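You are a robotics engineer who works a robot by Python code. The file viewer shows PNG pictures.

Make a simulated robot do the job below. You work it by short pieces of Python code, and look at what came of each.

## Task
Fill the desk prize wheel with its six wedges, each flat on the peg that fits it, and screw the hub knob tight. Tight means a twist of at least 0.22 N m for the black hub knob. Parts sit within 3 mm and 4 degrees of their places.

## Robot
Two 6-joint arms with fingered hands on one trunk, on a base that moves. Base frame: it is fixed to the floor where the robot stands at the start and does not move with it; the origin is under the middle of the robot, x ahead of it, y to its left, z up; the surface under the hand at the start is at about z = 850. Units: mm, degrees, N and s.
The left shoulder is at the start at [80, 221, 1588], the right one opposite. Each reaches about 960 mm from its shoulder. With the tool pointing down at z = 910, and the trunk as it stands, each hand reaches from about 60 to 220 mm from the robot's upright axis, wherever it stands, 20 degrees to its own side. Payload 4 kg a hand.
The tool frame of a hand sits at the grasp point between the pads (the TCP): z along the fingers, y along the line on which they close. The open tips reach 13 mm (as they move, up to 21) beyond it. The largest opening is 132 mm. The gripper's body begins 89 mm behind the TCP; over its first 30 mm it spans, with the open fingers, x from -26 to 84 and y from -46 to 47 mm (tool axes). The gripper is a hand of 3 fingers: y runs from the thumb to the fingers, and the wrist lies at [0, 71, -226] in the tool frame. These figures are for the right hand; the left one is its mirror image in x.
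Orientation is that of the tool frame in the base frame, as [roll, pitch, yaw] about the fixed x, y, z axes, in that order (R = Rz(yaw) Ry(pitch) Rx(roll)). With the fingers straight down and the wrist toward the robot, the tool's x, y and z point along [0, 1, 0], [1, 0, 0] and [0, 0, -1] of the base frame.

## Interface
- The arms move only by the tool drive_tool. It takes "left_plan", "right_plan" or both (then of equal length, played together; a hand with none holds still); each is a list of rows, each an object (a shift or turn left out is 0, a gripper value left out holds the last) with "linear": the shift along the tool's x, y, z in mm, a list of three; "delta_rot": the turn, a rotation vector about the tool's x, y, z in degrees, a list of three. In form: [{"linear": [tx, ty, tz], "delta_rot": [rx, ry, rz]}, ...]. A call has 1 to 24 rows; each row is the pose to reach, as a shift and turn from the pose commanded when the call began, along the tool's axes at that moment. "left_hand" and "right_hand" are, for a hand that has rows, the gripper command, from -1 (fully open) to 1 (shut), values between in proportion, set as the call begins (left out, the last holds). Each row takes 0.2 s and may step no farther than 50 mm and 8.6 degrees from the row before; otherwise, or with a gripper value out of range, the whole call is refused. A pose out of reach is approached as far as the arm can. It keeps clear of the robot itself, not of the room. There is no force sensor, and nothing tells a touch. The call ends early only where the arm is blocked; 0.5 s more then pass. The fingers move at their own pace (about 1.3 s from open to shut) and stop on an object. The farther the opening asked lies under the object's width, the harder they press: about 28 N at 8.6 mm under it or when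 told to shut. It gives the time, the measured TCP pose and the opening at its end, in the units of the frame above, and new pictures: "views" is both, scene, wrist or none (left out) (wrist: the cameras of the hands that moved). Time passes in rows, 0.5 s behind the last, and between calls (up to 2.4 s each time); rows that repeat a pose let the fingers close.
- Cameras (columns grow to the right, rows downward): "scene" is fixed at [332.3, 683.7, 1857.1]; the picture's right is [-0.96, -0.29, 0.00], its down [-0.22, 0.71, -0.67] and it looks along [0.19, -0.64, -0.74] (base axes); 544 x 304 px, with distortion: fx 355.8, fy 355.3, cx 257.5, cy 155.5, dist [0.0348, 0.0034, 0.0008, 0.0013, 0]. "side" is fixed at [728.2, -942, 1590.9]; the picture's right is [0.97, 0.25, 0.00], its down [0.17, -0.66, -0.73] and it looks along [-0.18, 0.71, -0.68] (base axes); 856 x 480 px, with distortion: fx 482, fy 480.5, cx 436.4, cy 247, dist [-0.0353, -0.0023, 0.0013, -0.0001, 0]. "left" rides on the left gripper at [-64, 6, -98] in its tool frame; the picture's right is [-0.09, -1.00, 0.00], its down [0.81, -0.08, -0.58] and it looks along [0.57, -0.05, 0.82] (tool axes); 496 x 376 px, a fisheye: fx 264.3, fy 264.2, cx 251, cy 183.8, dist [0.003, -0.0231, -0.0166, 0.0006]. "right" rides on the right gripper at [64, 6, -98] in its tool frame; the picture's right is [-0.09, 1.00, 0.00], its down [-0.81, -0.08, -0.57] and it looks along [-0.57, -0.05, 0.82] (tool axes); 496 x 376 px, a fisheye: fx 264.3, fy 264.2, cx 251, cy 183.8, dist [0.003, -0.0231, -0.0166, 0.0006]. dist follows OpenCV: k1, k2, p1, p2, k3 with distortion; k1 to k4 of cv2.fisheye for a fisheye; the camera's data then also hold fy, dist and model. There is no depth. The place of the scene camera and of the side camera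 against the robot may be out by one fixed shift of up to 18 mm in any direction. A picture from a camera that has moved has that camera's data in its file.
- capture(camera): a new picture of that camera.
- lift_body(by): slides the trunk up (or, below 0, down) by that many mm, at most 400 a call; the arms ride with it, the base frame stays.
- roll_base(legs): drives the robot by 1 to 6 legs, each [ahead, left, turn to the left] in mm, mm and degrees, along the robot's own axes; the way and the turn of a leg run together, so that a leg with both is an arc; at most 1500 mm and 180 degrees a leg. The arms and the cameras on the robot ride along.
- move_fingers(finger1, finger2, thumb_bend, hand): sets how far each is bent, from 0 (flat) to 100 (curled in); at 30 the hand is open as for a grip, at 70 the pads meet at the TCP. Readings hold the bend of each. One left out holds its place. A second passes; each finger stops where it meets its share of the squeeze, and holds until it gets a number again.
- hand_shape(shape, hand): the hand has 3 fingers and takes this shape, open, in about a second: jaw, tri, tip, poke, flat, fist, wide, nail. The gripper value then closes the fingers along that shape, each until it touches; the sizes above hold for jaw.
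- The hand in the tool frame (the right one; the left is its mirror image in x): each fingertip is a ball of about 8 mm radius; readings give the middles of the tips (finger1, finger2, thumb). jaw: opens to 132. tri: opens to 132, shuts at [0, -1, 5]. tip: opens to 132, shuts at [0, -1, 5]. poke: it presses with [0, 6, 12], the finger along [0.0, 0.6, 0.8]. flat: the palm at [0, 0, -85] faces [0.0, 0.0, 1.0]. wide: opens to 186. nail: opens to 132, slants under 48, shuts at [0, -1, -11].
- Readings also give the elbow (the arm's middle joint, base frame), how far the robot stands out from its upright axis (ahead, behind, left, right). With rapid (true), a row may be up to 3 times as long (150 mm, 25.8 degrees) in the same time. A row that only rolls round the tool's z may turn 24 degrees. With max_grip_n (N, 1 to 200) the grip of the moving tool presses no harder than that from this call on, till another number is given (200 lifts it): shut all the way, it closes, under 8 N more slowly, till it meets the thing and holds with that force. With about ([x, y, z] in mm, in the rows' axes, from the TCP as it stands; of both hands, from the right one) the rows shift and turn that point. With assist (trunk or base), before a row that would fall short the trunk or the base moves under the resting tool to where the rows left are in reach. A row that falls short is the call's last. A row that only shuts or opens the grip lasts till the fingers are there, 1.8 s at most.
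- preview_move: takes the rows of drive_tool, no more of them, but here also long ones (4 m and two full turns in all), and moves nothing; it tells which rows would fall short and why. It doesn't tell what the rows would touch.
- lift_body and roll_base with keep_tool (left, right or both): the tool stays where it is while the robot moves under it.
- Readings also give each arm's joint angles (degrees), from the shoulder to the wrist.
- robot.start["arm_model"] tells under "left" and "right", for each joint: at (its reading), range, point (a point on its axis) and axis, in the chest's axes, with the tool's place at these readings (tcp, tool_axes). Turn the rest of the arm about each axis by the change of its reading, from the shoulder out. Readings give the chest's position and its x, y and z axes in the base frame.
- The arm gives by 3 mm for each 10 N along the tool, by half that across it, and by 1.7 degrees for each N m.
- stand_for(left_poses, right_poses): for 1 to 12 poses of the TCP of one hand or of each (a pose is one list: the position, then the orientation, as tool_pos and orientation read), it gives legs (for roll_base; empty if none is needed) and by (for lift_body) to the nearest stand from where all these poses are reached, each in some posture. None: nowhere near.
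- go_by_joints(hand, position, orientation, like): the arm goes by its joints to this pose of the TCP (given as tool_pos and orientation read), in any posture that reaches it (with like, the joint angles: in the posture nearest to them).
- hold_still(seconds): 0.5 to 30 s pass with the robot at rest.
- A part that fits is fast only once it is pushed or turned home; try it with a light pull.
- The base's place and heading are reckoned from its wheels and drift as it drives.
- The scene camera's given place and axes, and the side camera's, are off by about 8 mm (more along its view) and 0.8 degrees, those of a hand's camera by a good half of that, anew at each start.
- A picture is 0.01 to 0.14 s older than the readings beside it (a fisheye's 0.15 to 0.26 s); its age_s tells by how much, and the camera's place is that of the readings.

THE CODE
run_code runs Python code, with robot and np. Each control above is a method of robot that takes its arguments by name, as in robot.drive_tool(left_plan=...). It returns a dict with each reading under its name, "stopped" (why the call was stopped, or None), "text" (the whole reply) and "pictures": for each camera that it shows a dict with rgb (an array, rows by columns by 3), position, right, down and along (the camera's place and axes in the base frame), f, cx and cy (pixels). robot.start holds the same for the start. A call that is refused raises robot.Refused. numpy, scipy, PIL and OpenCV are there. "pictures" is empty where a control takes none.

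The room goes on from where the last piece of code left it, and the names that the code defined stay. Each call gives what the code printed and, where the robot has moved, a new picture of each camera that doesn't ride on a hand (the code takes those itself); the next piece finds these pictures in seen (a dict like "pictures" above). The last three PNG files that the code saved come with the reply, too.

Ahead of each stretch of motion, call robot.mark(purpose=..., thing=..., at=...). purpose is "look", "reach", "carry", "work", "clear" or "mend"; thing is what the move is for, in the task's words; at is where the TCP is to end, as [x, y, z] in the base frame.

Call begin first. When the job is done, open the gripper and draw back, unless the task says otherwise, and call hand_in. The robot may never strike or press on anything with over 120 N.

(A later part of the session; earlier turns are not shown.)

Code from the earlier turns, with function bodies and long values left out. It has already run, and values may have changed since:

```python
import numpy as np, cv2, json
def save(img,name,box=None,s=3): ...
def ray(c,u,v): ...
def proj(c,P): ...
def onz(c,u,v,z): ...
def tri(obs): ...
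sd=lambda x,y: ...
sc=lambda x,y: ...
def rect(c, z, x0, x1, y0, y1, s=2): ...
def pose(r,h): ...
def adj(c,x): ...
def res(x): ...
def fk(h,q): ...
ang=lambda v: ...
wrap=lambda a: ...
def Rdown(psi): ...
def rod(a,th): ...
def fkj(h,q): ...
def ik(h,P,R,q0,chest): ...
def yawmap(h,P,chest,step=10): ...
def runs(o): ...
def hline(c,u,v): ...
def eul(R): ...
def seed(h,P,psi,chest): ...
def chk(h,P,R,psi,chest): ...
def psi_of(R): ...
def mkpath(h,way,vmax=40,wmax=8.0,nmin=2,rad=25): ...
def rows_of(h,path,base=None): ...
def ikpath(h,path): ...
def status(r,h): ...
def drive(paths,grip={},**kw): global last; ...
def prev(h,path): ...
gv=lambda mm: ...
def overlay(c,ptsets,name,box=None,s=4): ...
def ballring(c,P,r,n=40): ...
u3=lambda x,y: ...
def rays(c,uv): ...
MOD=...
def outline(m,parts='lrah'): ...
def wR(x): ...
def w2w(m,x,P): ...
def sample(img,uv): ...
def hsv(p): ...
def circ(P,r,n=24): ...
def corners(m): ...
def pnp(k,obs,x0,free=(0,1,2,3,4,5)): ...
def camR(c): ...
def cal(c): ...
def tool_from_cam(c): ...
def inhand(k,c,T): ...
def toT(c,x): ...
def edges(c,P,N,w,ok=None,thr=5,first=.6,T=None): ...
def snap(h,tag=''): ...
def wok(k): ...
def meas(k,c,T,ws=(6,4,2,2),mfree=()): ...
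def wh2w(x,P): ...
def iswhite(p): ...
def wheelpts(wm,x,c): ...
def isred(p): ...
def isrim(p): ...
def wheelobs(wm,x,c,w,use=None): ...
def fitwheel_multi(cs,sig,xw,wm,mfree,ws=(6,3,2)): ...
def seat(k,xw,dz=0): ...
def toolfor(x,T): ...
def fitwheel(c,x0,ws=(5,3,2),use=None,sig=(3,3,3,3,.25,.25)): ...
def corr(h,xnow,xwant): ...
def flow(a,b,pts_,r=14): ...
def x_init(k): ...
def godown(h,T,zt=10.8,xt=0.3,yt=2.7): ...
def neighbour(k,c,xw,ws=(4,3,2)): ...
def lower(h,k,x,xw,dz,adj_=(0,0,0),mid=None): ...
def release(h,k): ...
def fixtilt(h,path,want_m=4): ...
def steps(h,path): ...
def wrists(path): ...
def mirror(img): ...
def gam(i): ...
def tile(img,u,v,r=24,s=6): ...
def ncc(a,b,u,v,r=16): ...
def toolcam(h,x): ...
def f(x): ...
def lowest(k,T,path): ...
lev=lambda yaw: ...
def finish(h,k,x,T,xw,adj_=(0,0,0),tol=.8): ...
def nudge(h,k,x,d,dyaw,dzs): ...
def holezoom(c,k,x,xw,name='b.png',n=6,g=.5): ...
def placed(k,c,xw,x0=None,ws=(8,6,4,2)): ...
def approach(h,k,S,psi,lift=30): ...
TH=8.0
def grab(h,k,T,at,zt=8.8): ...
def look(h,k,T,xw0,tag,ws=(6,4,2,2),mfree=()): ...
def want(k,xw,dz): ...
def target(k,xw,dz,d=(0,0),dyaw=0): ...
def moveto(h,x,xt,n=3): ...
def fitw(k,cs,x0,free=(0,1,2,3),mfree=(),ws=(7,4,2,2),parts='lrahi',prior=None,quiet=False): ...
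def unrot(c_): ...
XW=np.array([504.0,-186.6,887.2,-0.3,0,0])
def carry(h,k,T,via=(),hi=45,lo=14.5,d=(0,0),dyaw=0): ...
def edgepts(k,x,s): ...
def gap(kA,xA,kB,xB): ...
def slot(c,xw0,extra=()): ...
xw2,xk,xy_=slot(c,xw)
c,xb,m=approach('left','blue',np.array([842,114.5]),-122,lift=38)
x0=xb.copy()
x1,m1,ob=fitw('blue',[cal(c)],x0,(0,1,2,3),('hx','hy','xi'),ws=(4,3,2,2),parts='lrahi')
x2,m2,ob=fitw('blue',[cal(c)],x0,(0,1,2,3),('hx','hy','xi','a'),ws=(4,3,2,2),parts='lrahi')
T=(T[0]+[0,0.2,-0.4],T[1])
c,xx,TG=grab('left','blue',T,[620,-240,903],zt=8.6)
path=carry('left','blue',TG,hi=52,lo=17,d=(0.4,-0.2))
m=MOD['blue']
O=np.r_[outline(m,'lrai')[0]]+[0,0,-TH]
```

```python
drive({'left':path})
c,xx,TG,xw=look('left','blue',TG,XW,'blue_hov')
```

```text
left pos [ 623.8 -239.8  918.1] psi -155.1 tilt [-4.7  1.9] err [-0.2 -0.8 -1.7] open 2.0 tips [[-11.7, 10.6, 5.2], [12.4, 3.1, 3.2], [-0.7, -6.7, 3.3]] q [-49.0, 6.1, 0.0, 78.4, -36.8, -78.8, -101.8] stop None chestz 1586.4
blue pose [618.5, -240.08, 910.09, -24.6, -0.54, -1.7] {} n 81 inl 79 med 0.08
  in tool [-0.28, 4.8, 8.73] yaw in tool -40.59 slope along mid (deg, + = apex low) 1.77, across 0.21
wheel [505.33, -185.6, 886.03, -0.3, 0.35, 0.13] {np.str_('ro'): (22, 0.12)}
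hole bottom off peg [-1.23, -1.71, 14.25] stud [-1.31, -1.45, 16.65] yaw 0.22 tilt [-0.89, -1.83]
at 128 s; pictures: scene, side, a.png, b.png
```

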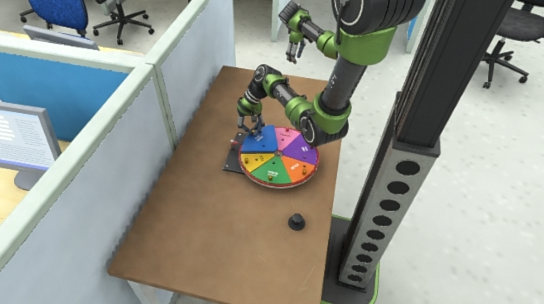

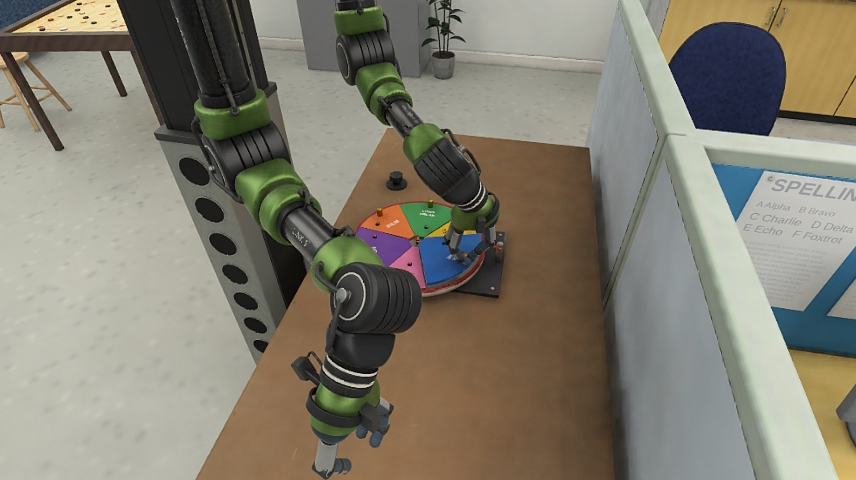

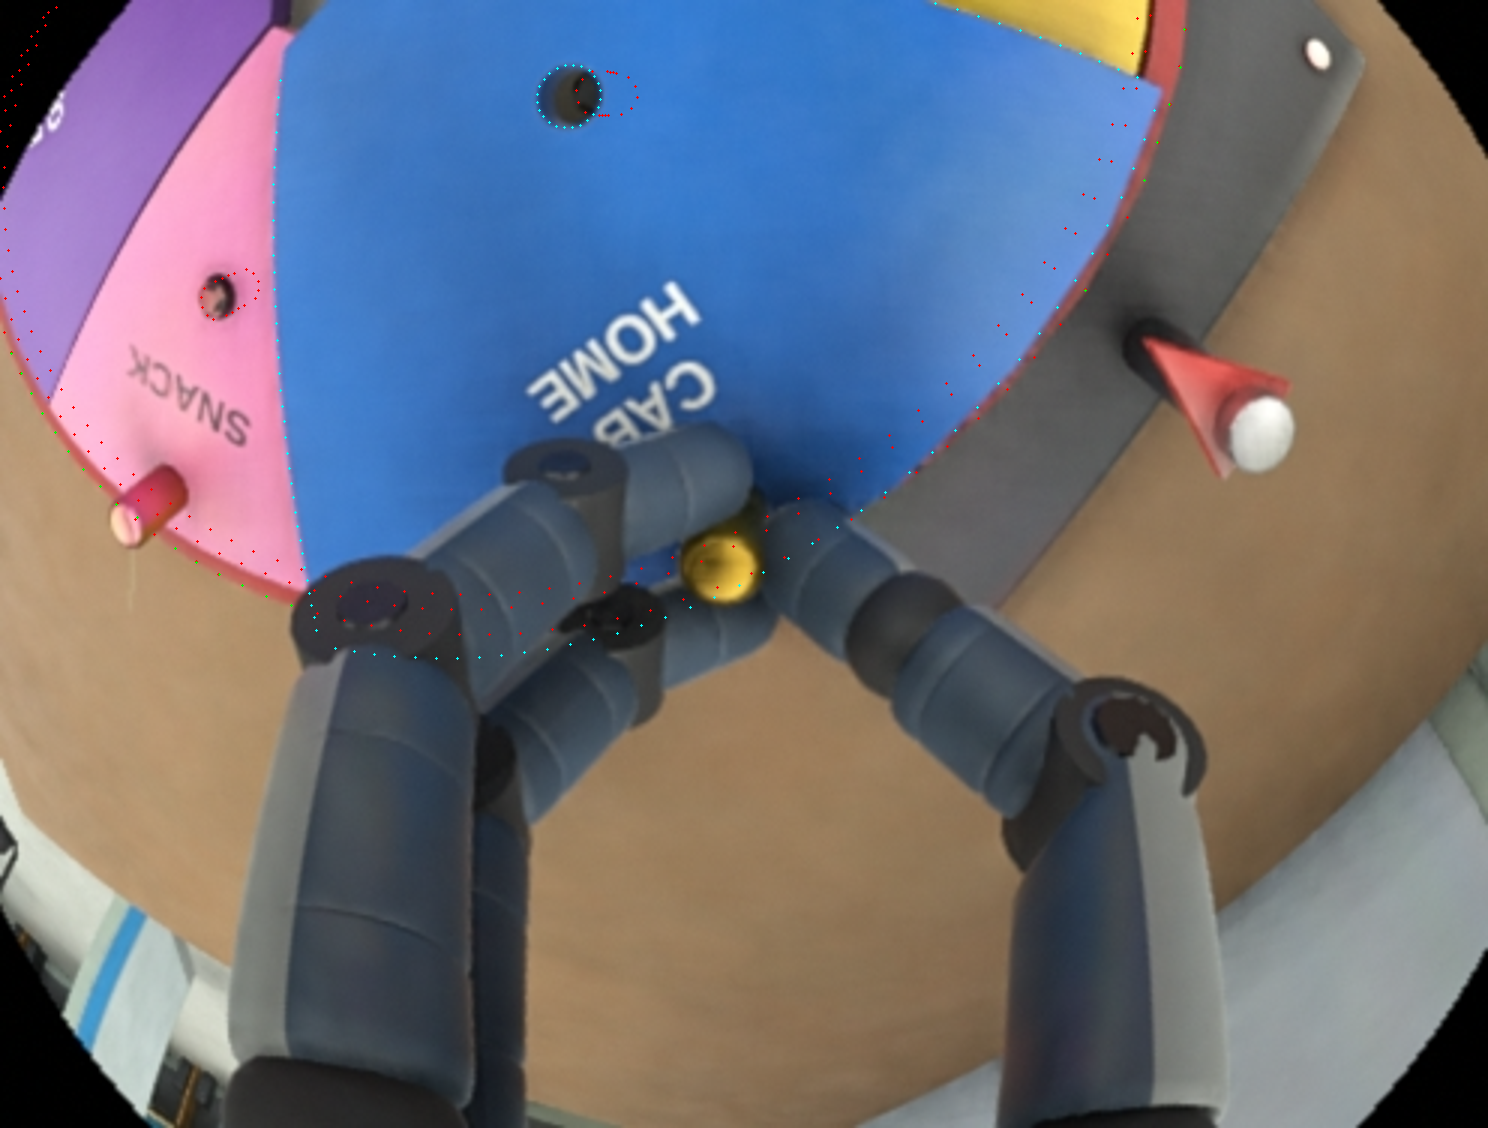

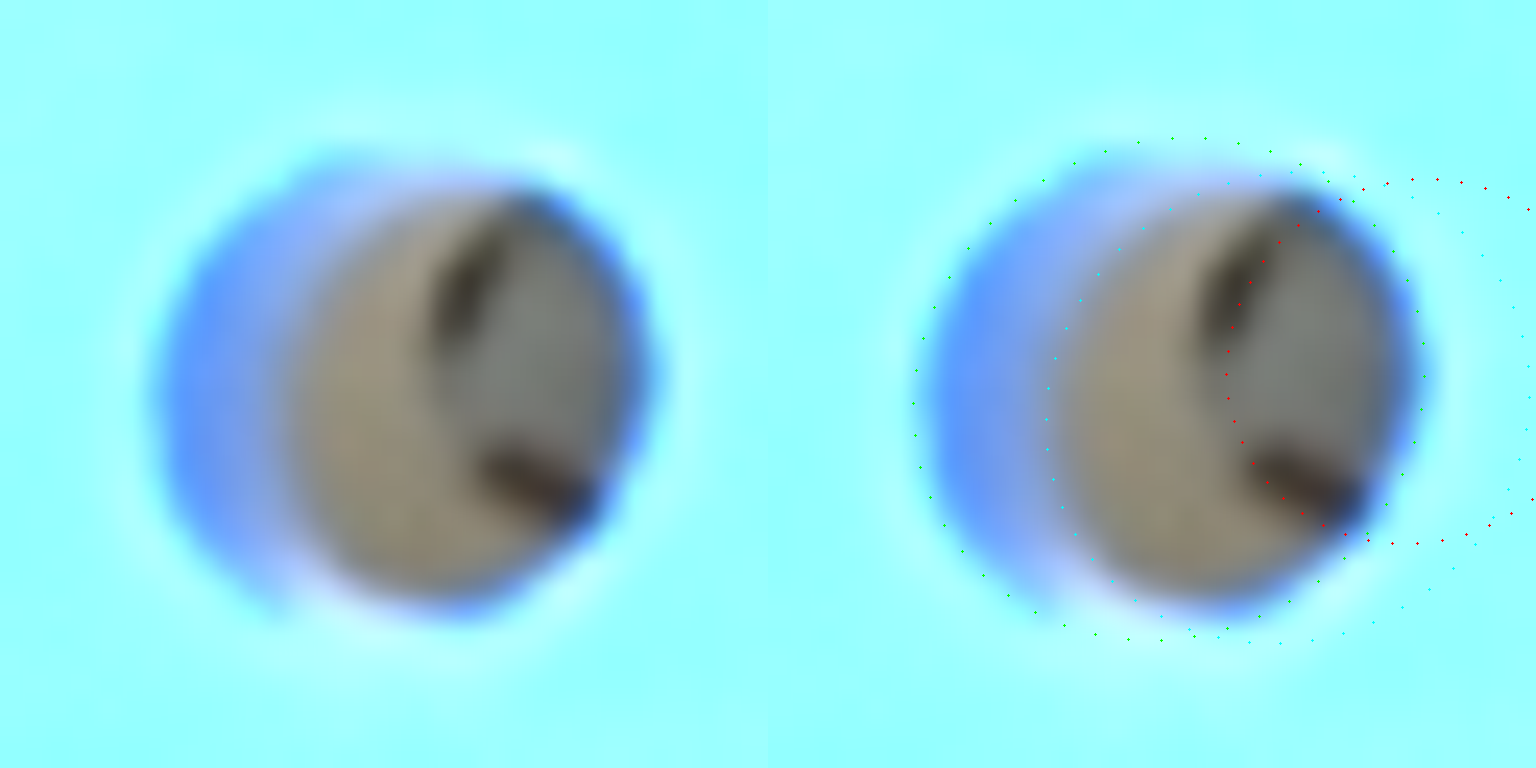

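```python
xwS,xkS,xyS=xw2.copy(),xk.copy(),xy_.copy()
for d,dy in [((0,0),0),((0,0),.3),((0,0),.6),((.4,-.2),.3),((0,-.5),.3),((0,-.5),.6),((.3,-.6),.6)]:
    xb=target('blue',xwS,0,d,dy);print(d,dy,xb.round(2),gap('pink',xkS,'blue',xb),gap('blue',xb,'yellow',xyS))
print('earlier pink',xkS,'wheel',xwS)
x0=xkS.copy();x0[2]=894.3;x0[4:]=xw[4:]
xk3,_,ob=fitw('pink',[cal(c)],x0,(0,1,2,3),(),ws=(4,3,2),parts='rah',prior=(x0,np.array([2,2,1,2,2,2.])))
print('hole of pink',w2w(MOD['pink'],xk3,[MOD['pink']['hx'],MOD['pink']['hy'],0]),w2w(MOD['pink'],xkS,[MOD['pink']['hx'],MOD['pink']['hy'],0]))
print('gap pink-blue now',gap('pink',xk3,'blue',xx))
overlay(cal(c),[w2w(MOD['pink'],xk3,outline(MOD['pink'])[0]),ob[0][1][ob[0][3]],circ(xk3[:3],6),circ(xk3[:3]+[0,0,18],6)],'a.png',None,3)
```

```text
(0, 0) 0 [ 616.8 -241.6  895.1  -25.8    0.2    0.1] [2.9 1.6] [-0.7  1.2]
(0, 0) 0.3 [ 617.1 -241.3  895.1  -25.5    0.2    0.1] [2.9 2.2] [-0.5  0.8]
(0, 0) 0.6 [ 617.3 -241.   895.1  -25.2    0.2    0.1] [2.8 2.8] [-0.3  0.4]
(0.4, -0.2) 0.3 [ 617.5 -241.5  895.1  -25.5    0.2    0.1] [3.2 2.5] [-0.1  1.1]
(0, -0.5) 0.3 [ 617.1 -241.8  895.1  -25.5    0.2    0.1] [2.7 2. ] [0.  1.3]
(0, -0.5) 0.6 [ 617.3 -241.5  895.1  -25.2    0.2    0.1] [2.6 2.6] [0.2 0.9]
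(0.3, -0.6) 0.6 [ 617.6 -241.6  895.1  -25.2    0.2    0.1] [2.9 2.8] [0.4 1.1]
earlier pink [ 501.6 -314.   895.1  -90.2    0.2    0.1] wheel [ 503.3 -186.6  887.6   -1.3    0.2    0.1]
pink pose [503.33, -312.25, 893.67, -90.68, 0.35, 0.13] {} n 92 inl 85 med 0.09
hole of pink [[ 507.7 -259.8  894. ]] [[ 505.5 -261.5  895.3]]
gap pink-blue now [0.6 2.8]
at 128 s; pictures: a.png
```

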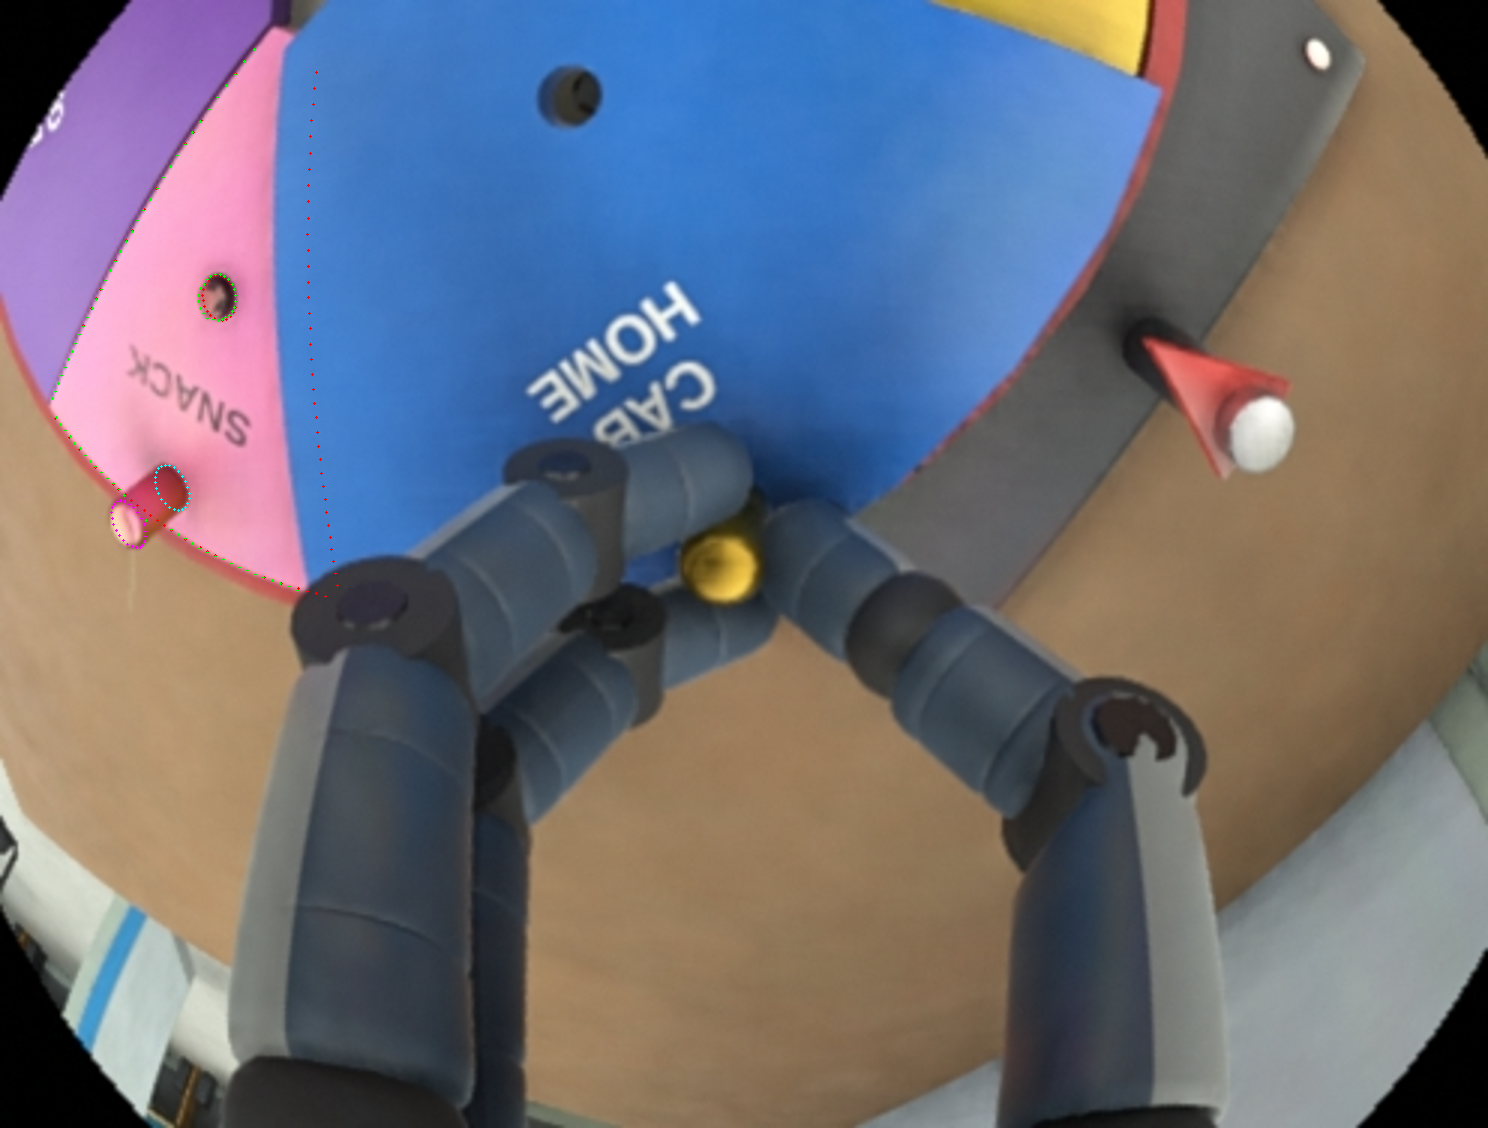

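```python
xwB=xw.copy();xwB[:2]+=[-.64,-.3]
xt=target('blue',xwB,13.2,(0.1,-0.6),-25.1-want('blue',xwB,0)[3]);print(xt,xx)
moveto('left',xx,xt)
c,xx,TG,xw=look('left','blue',TG,xwB,'blue_hov2')
x0=xk3.copy();x0[4:]=xw[4:]
xk3,_,ob=fitw('pink',[cal(c)],x0,(0,1,2,3),(),ws=(4,3,2),parts='rah',prior=(x0,np.array([2,2,1,2,2,2.])))
print('gap pink-blue now',gap('pink',xk3,'blue',xx))
```

```text
[ 619.1 -239.9  906.6  -25.1    0.3    0.1] [ 618.5 -240.1  910.1  -24.6   -0.5   -1.7]
left pos [ 625.1 -239.3  916.5] psi -155.4 tilt [-6.3  2.7] err [ 0.3 -0.3  0.3] open 2.0 tips [[-11.7, 10.6, 5.2], [12.0, 2.5, 3.0], [-0.7, -6.7, 3.3]] q [-48.4, 7.3, 0.0, 76.6, -35.7, -79.1, -103.4] stop None chestz 1586.4
blue pose [618.31, -240.54, 907.2, -25.2, -0.24, -0.42] {} n 73 inl 72 med 0.09
  in tool [-0.18, 5.13, 8.83] yaw in tool -40.49 slope along mid (deg, + = apex low) 0.48, across -0.04
wheel [504.0, -184.91, 885.76, -0.3, 0.47, 0.11] {np.str_('ro'): (24, 0.07)}
hole bottom off peg [0.18, -2.23, 13.06] stud [-0.16, -2.58, 14.09] yaw -0.37 tilt [-0.72, -0.53]
pink pose [502.78, -311.47, 893.24, -90.76, 0.47, 0.11] {} n 90 inl 83 med 0.08
gap pink-blue now [0.9 2.1]
at 129 s; pictures: scene, side, a.png, b.png
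```

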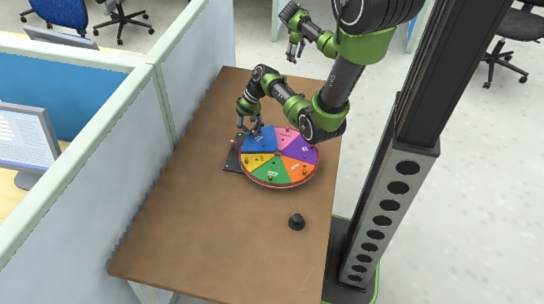

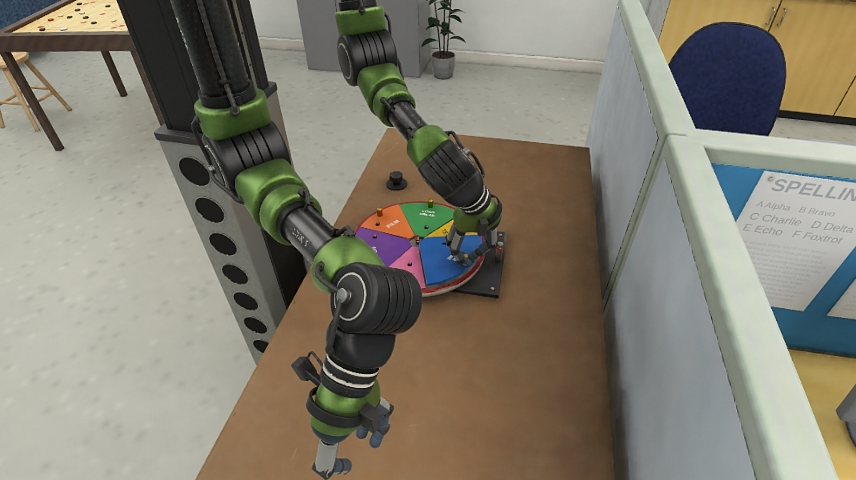

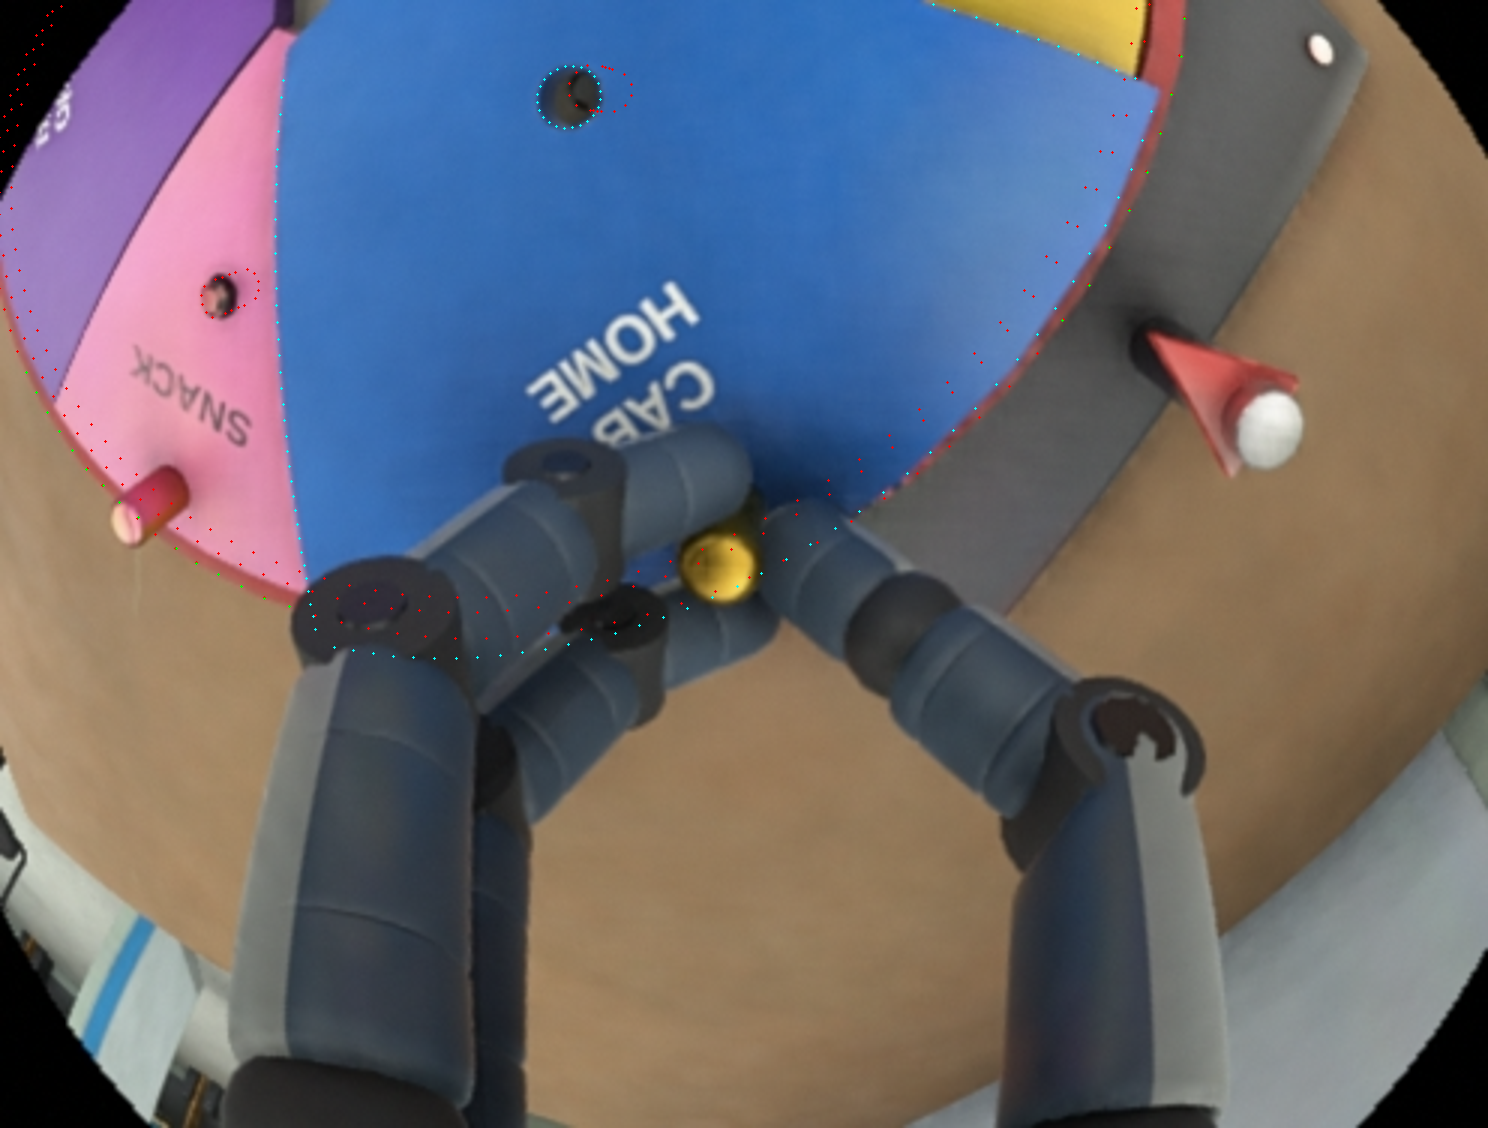

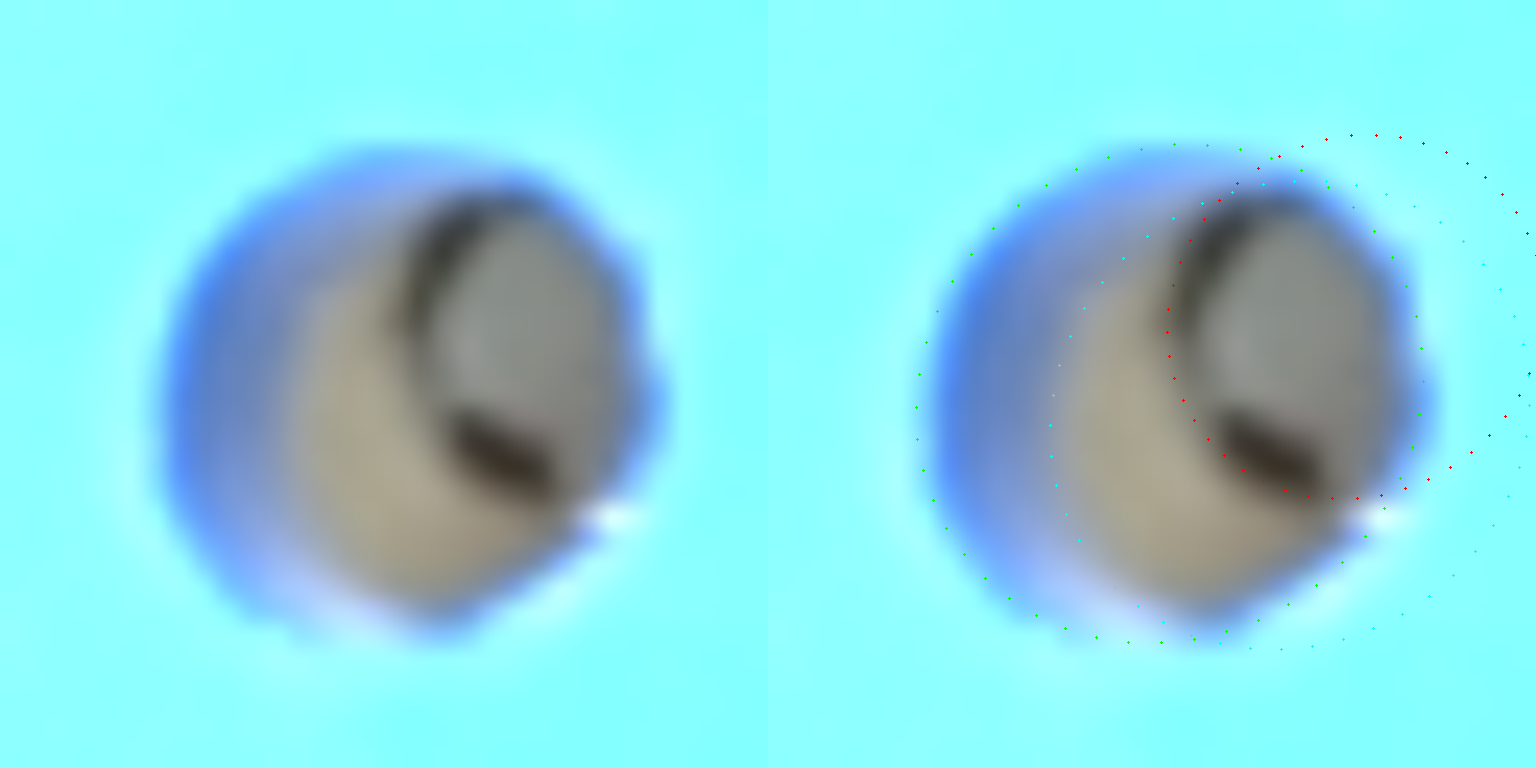

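```python
nudge('left','blue',xx,(0.0,1.8),0.0,[0,-0.5,-2,-3.2,-3.2])
c,xx,TG,xw=look('left','blue',TG,xw,'blue_mid')
x0=xk3.copy();x0[4:]=xw[4:]
xk3,_,ob=fitw('pink',[cal(c)],x0,(0,1,2,3),(),ws=(4,3,2),parts='rah',prior=(x0,np.array([2,2,1,2,2,2.])))
print('gap pink-blue now',gap('pink',xk3,'blue',xx))
```

```text
left pos [ 625.7 -238.5  912. ] psi -155.5 tilt [-6.3  2.6] err [ 0.9 -1.3 -1. ] open 2.0 tips [[-11.7, 10.6, 5.2], [12.0, 2.5, 3.0], [-0.7, -6.7, 3.3]] q [-48.1, 7.3, 0.0, 75.9, -35.7, -78.3, -103.3] stop None chestz 1586.4
blue pose [620.18, -239.2, 903.26, -24.98, -0.35, -0.39] {} n 73 inl 69 med 0.09
  in tool [-0.11, 5.05, 8.7] yaw in tool -40.60 slope along mid (deg, + = apex low) 0.50, across -0.16
wheel [505.02, -186.13, 885.35, -0.29, 0.44, -0.08] {np.str_('ro'): (29, 0.1)}
hole bottom off peg [0.9, 0.07, 9.24] stud [0.72, -0.03, 10.14] yaw -0.15 tilt [-0.79, -0.3]
pink pose [504.31, -312.84, 892.66, -90.67, 0.44, -0.08] {} n 93 inl 85 med 0.10
gap pink-blue now [2.1 3.5]
at 130 s; pictures: scene, side, a.png, b.png
```

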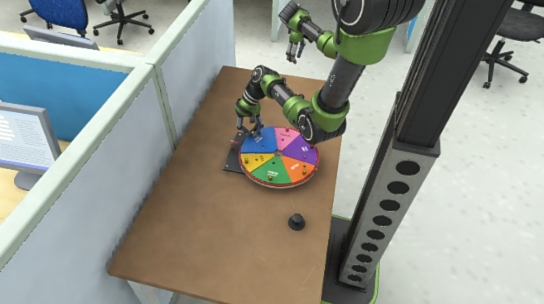

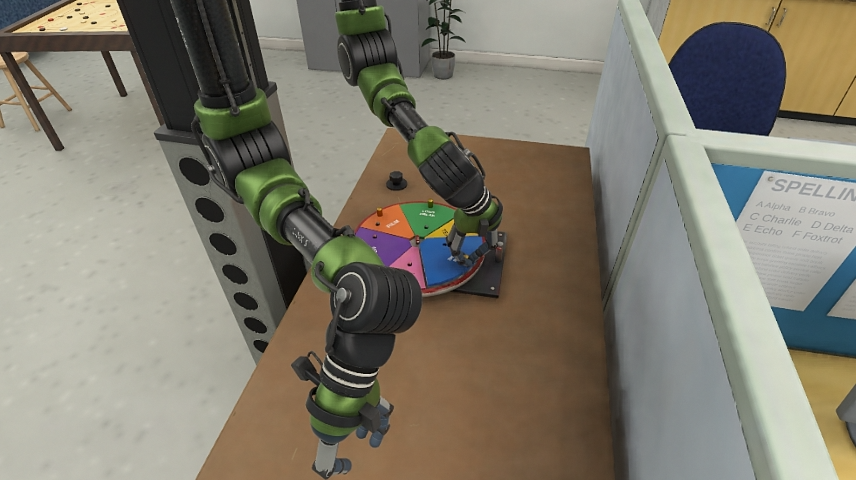

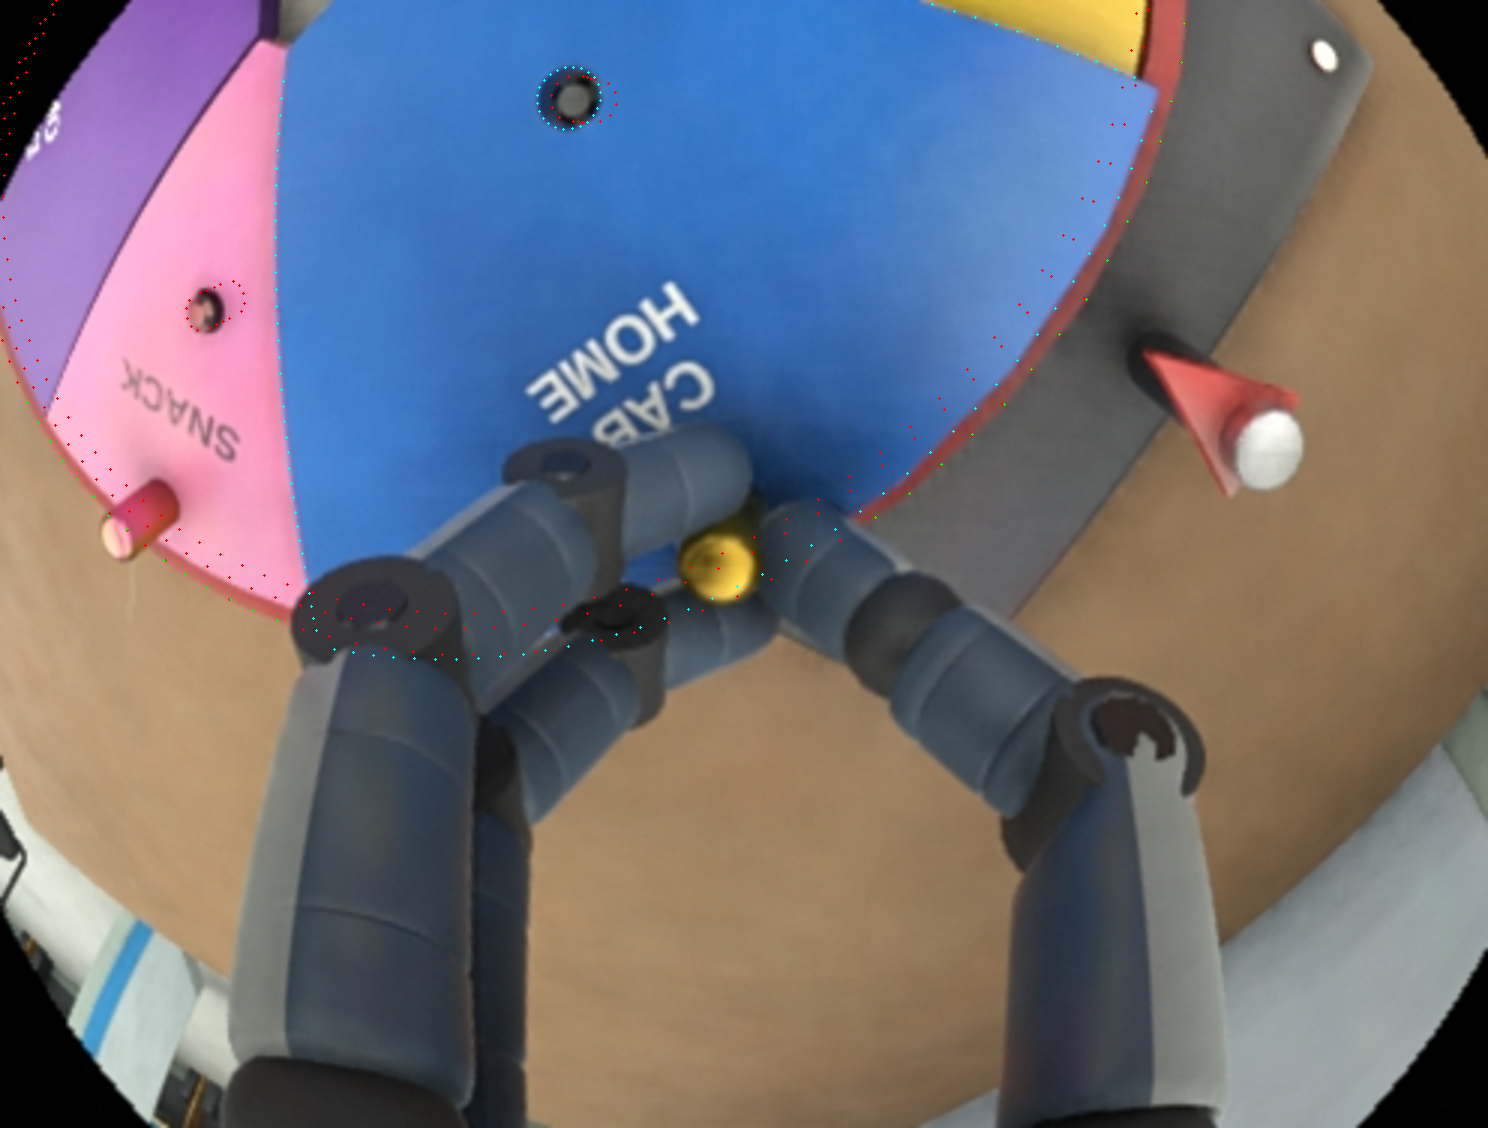

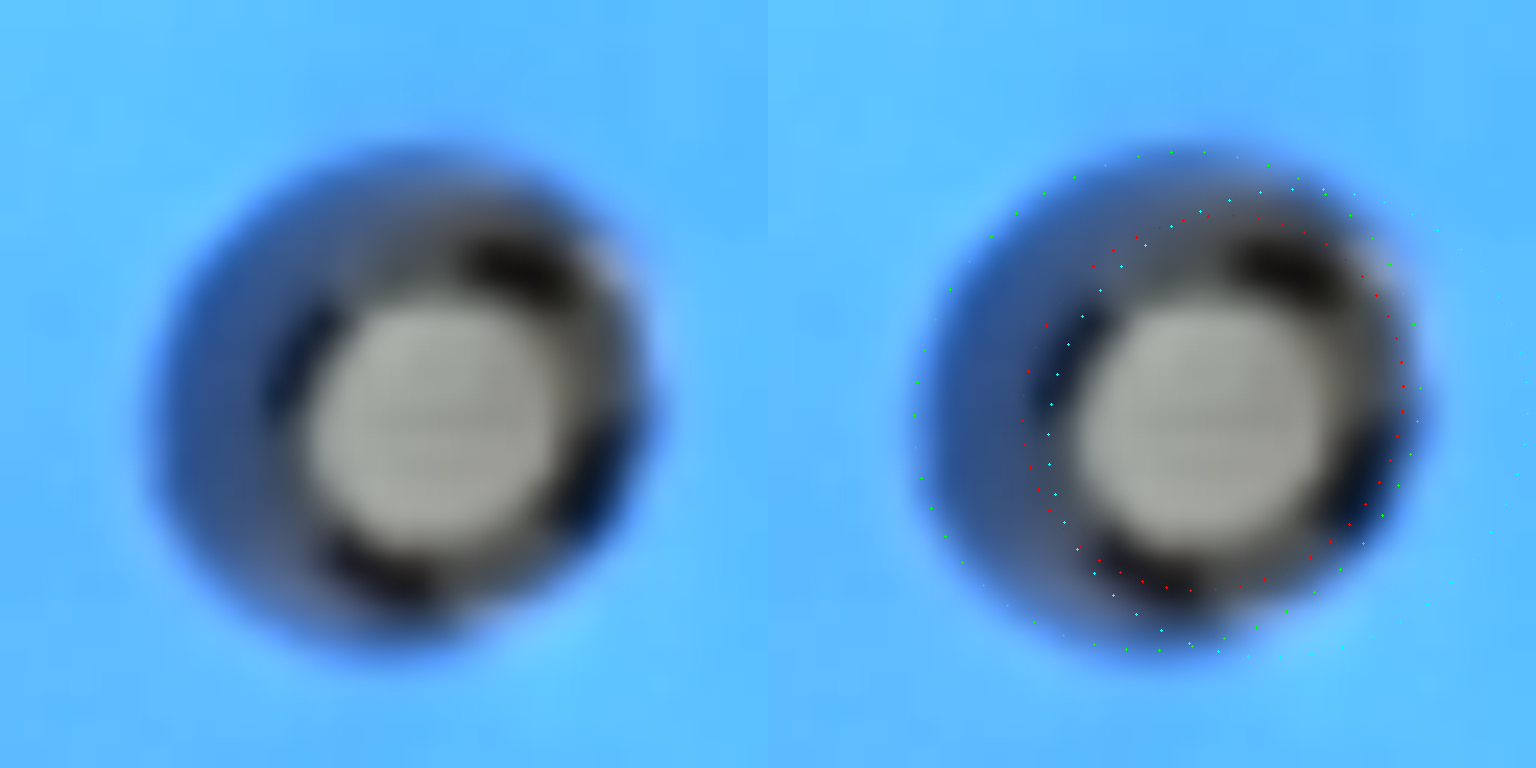

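```python
nudge('left','blue',xx,(-0.6,-0.6),-0.1,[0,-1,-2.5,-4,-4])
c,xx,TG,xw=look('left','blue',TG,xw,'blue_half')
x0=xk3.copy();x0[4:]=xw[4:]
xk3,_,ob=fitw('pink',[cal(c)],x0,(0,1,2,3),(),ws=(4,3,2),parts='rah',prior=(x0,np.array([2,2,1,2,2,2.])))
print('gap pink-blue now',gap('pink',xk3,'blue',xx))
```

```text
left pos [ 623.8 -237.9  908.5] psi -155.5 tilt [-6.3  2.6] err [-0.4 -0.  -0.5] open 1.8 tips [[-11.7, 10.6, 5.2], [12.0, 2.5, 3.0], [-0.7, -6.7, 3.3]] q [-48.4, 7.4, 0.0, 75.3, -35.8, -78.0, -102.8] stop None chestz 1586.4
blue pose [617.53, -238.74, 900.13, -25.17, 1.01, 0.16] {} n 70 inl 68 med 0.08
  in tool [-0.3, 5.08, 8.65] yaw in tool -40.46 slope along mid (deg, + = apex low) -0.57, across 0.85
wheel [504.08, -185.66, 885.86, -0.3, 0.32, -0.01] {np.str_('ro'): (28, 0.14)}
hole bottom off peg [-0.75, 0.4, 7.25] stud [-1.01, -0.05, 6.55] yaw -0.34 tilt [0.69, 0.16]
pink pose [502.57, -312.45, 893.37, -90.67, 0.32, -0.01] {} n 93 inl 84 med 0.07
gap pink-blue now [1.5 2.6]
at 131 s; pictures: scene, side, a.png, b.png
```

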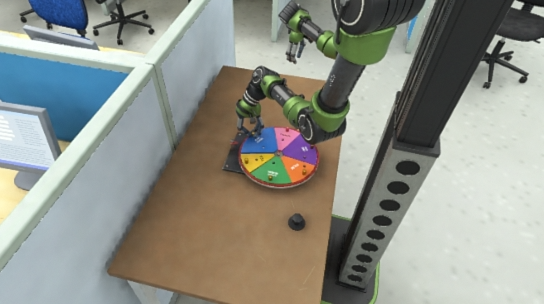

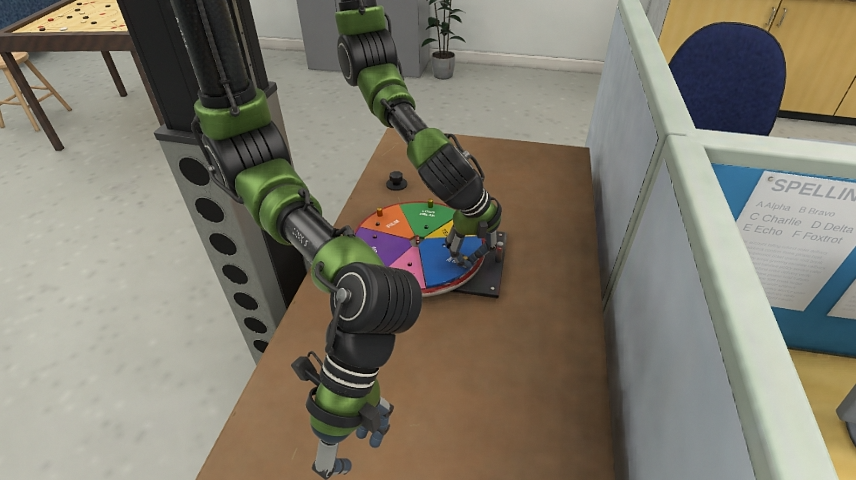

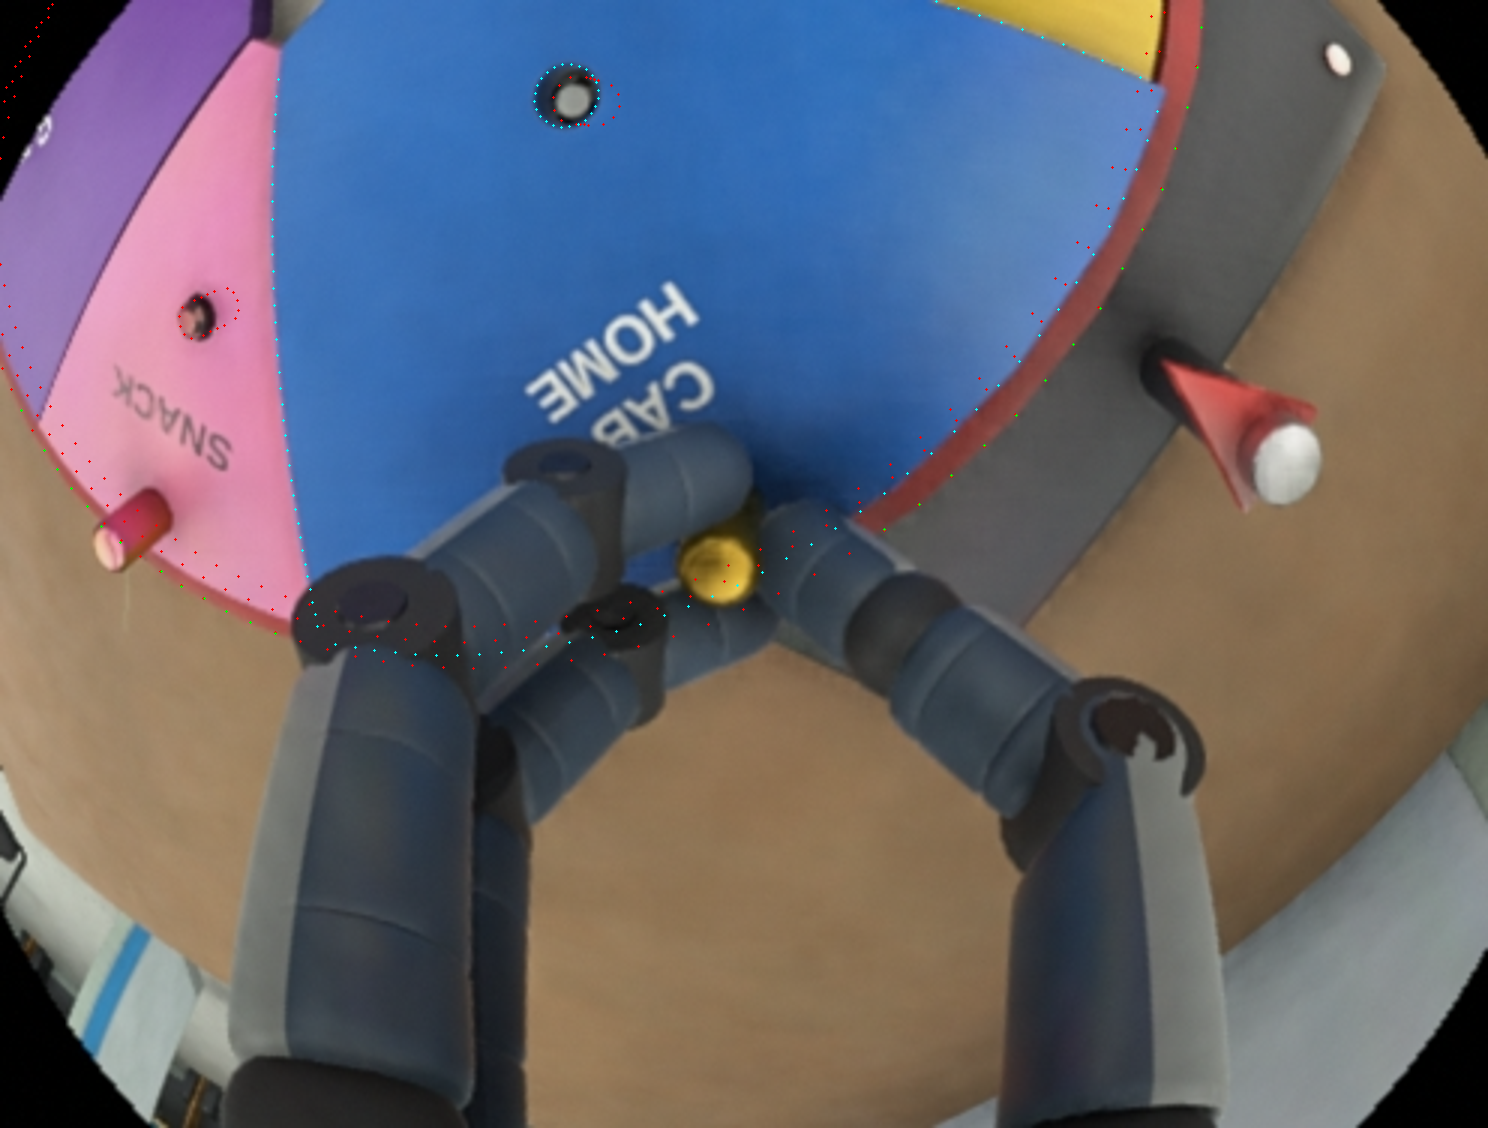

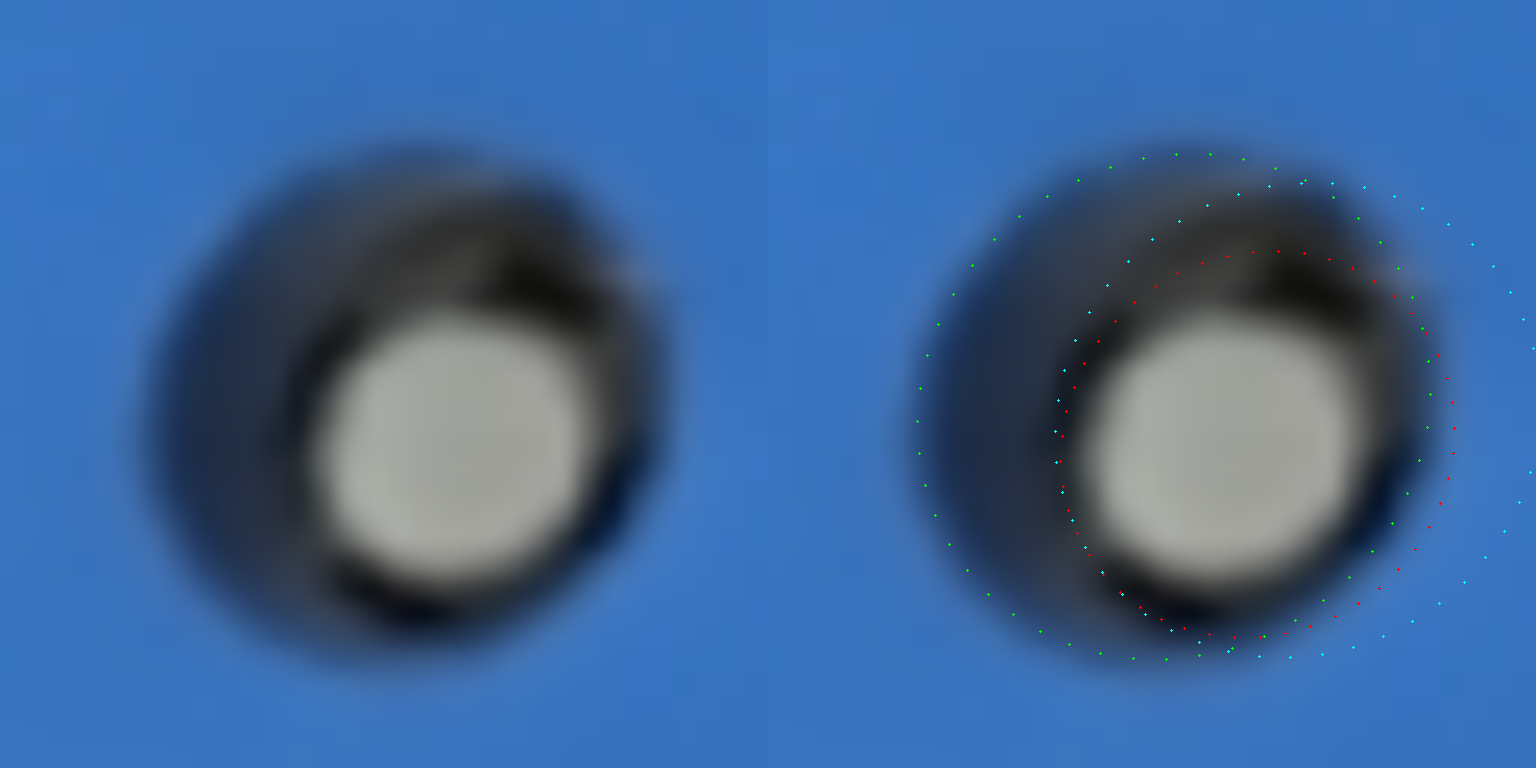

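```python
nudge('left','blue',xx,(0.5,-1.5),-0.15,[0.3,0.3,0,0])
c,xx,TG,xw=look('left','blue',TG,xw,'blue_half2')
x0=xk3.copy();x0[4:]=xw[4:]
xk3,_,ob=fitw('pink',[cal(c)],x0,(0,1,2,3),(),ws=(4,3,2),parts='rah',prior=(x0,np.array([2,2,1,2,2,2.])))
print('gap pink-blue now',gap('pink',xk3,'blue',xx))
```

```text
left pos [ 624.7 -240.2  907.3] psi -156.0 tilt [-6.5  2.8] err [ 0.1 -0.7 -1.7] open 1.8 tips [[-11.7, 10.6, 5.2], [12.0, 2.5, 3.0], [-0.7, -6.7, 3.3]] q [-48.4, 7.6, 0.0, 74.9, -35.8, -77.7, -103.1] stop None chestz 1586.4
blue pose [618.52, -239.45, 899.8, -25.82, 1.2, 0.03] {} n 73 inl 71 med 0.07
  in tool [-0.32, 5.1, 8.59] yaw in tool -40.30 slope along mid (deg, + = apex low) -0.55, across 1.07
wheel [505.08, -185.07, 885.67, -0.29, 0.47, -0.09] {np.str_('ro'): (29, 0.14)}
hole bottom off peg [-0.22, -0.26, 7.11] stud [-1.01, -1.33, 6.4] yaw -1.00 tilt [0.73, 0.12]
pink pose [503.7, -311.99, 892.81, -90.72, 0.47, -0.09] {} n 94 inl 82 med 0.08
gap pink-blue now [1.7 1.5]
at 132 s; pictures: scene, side, a.png, b.png
```

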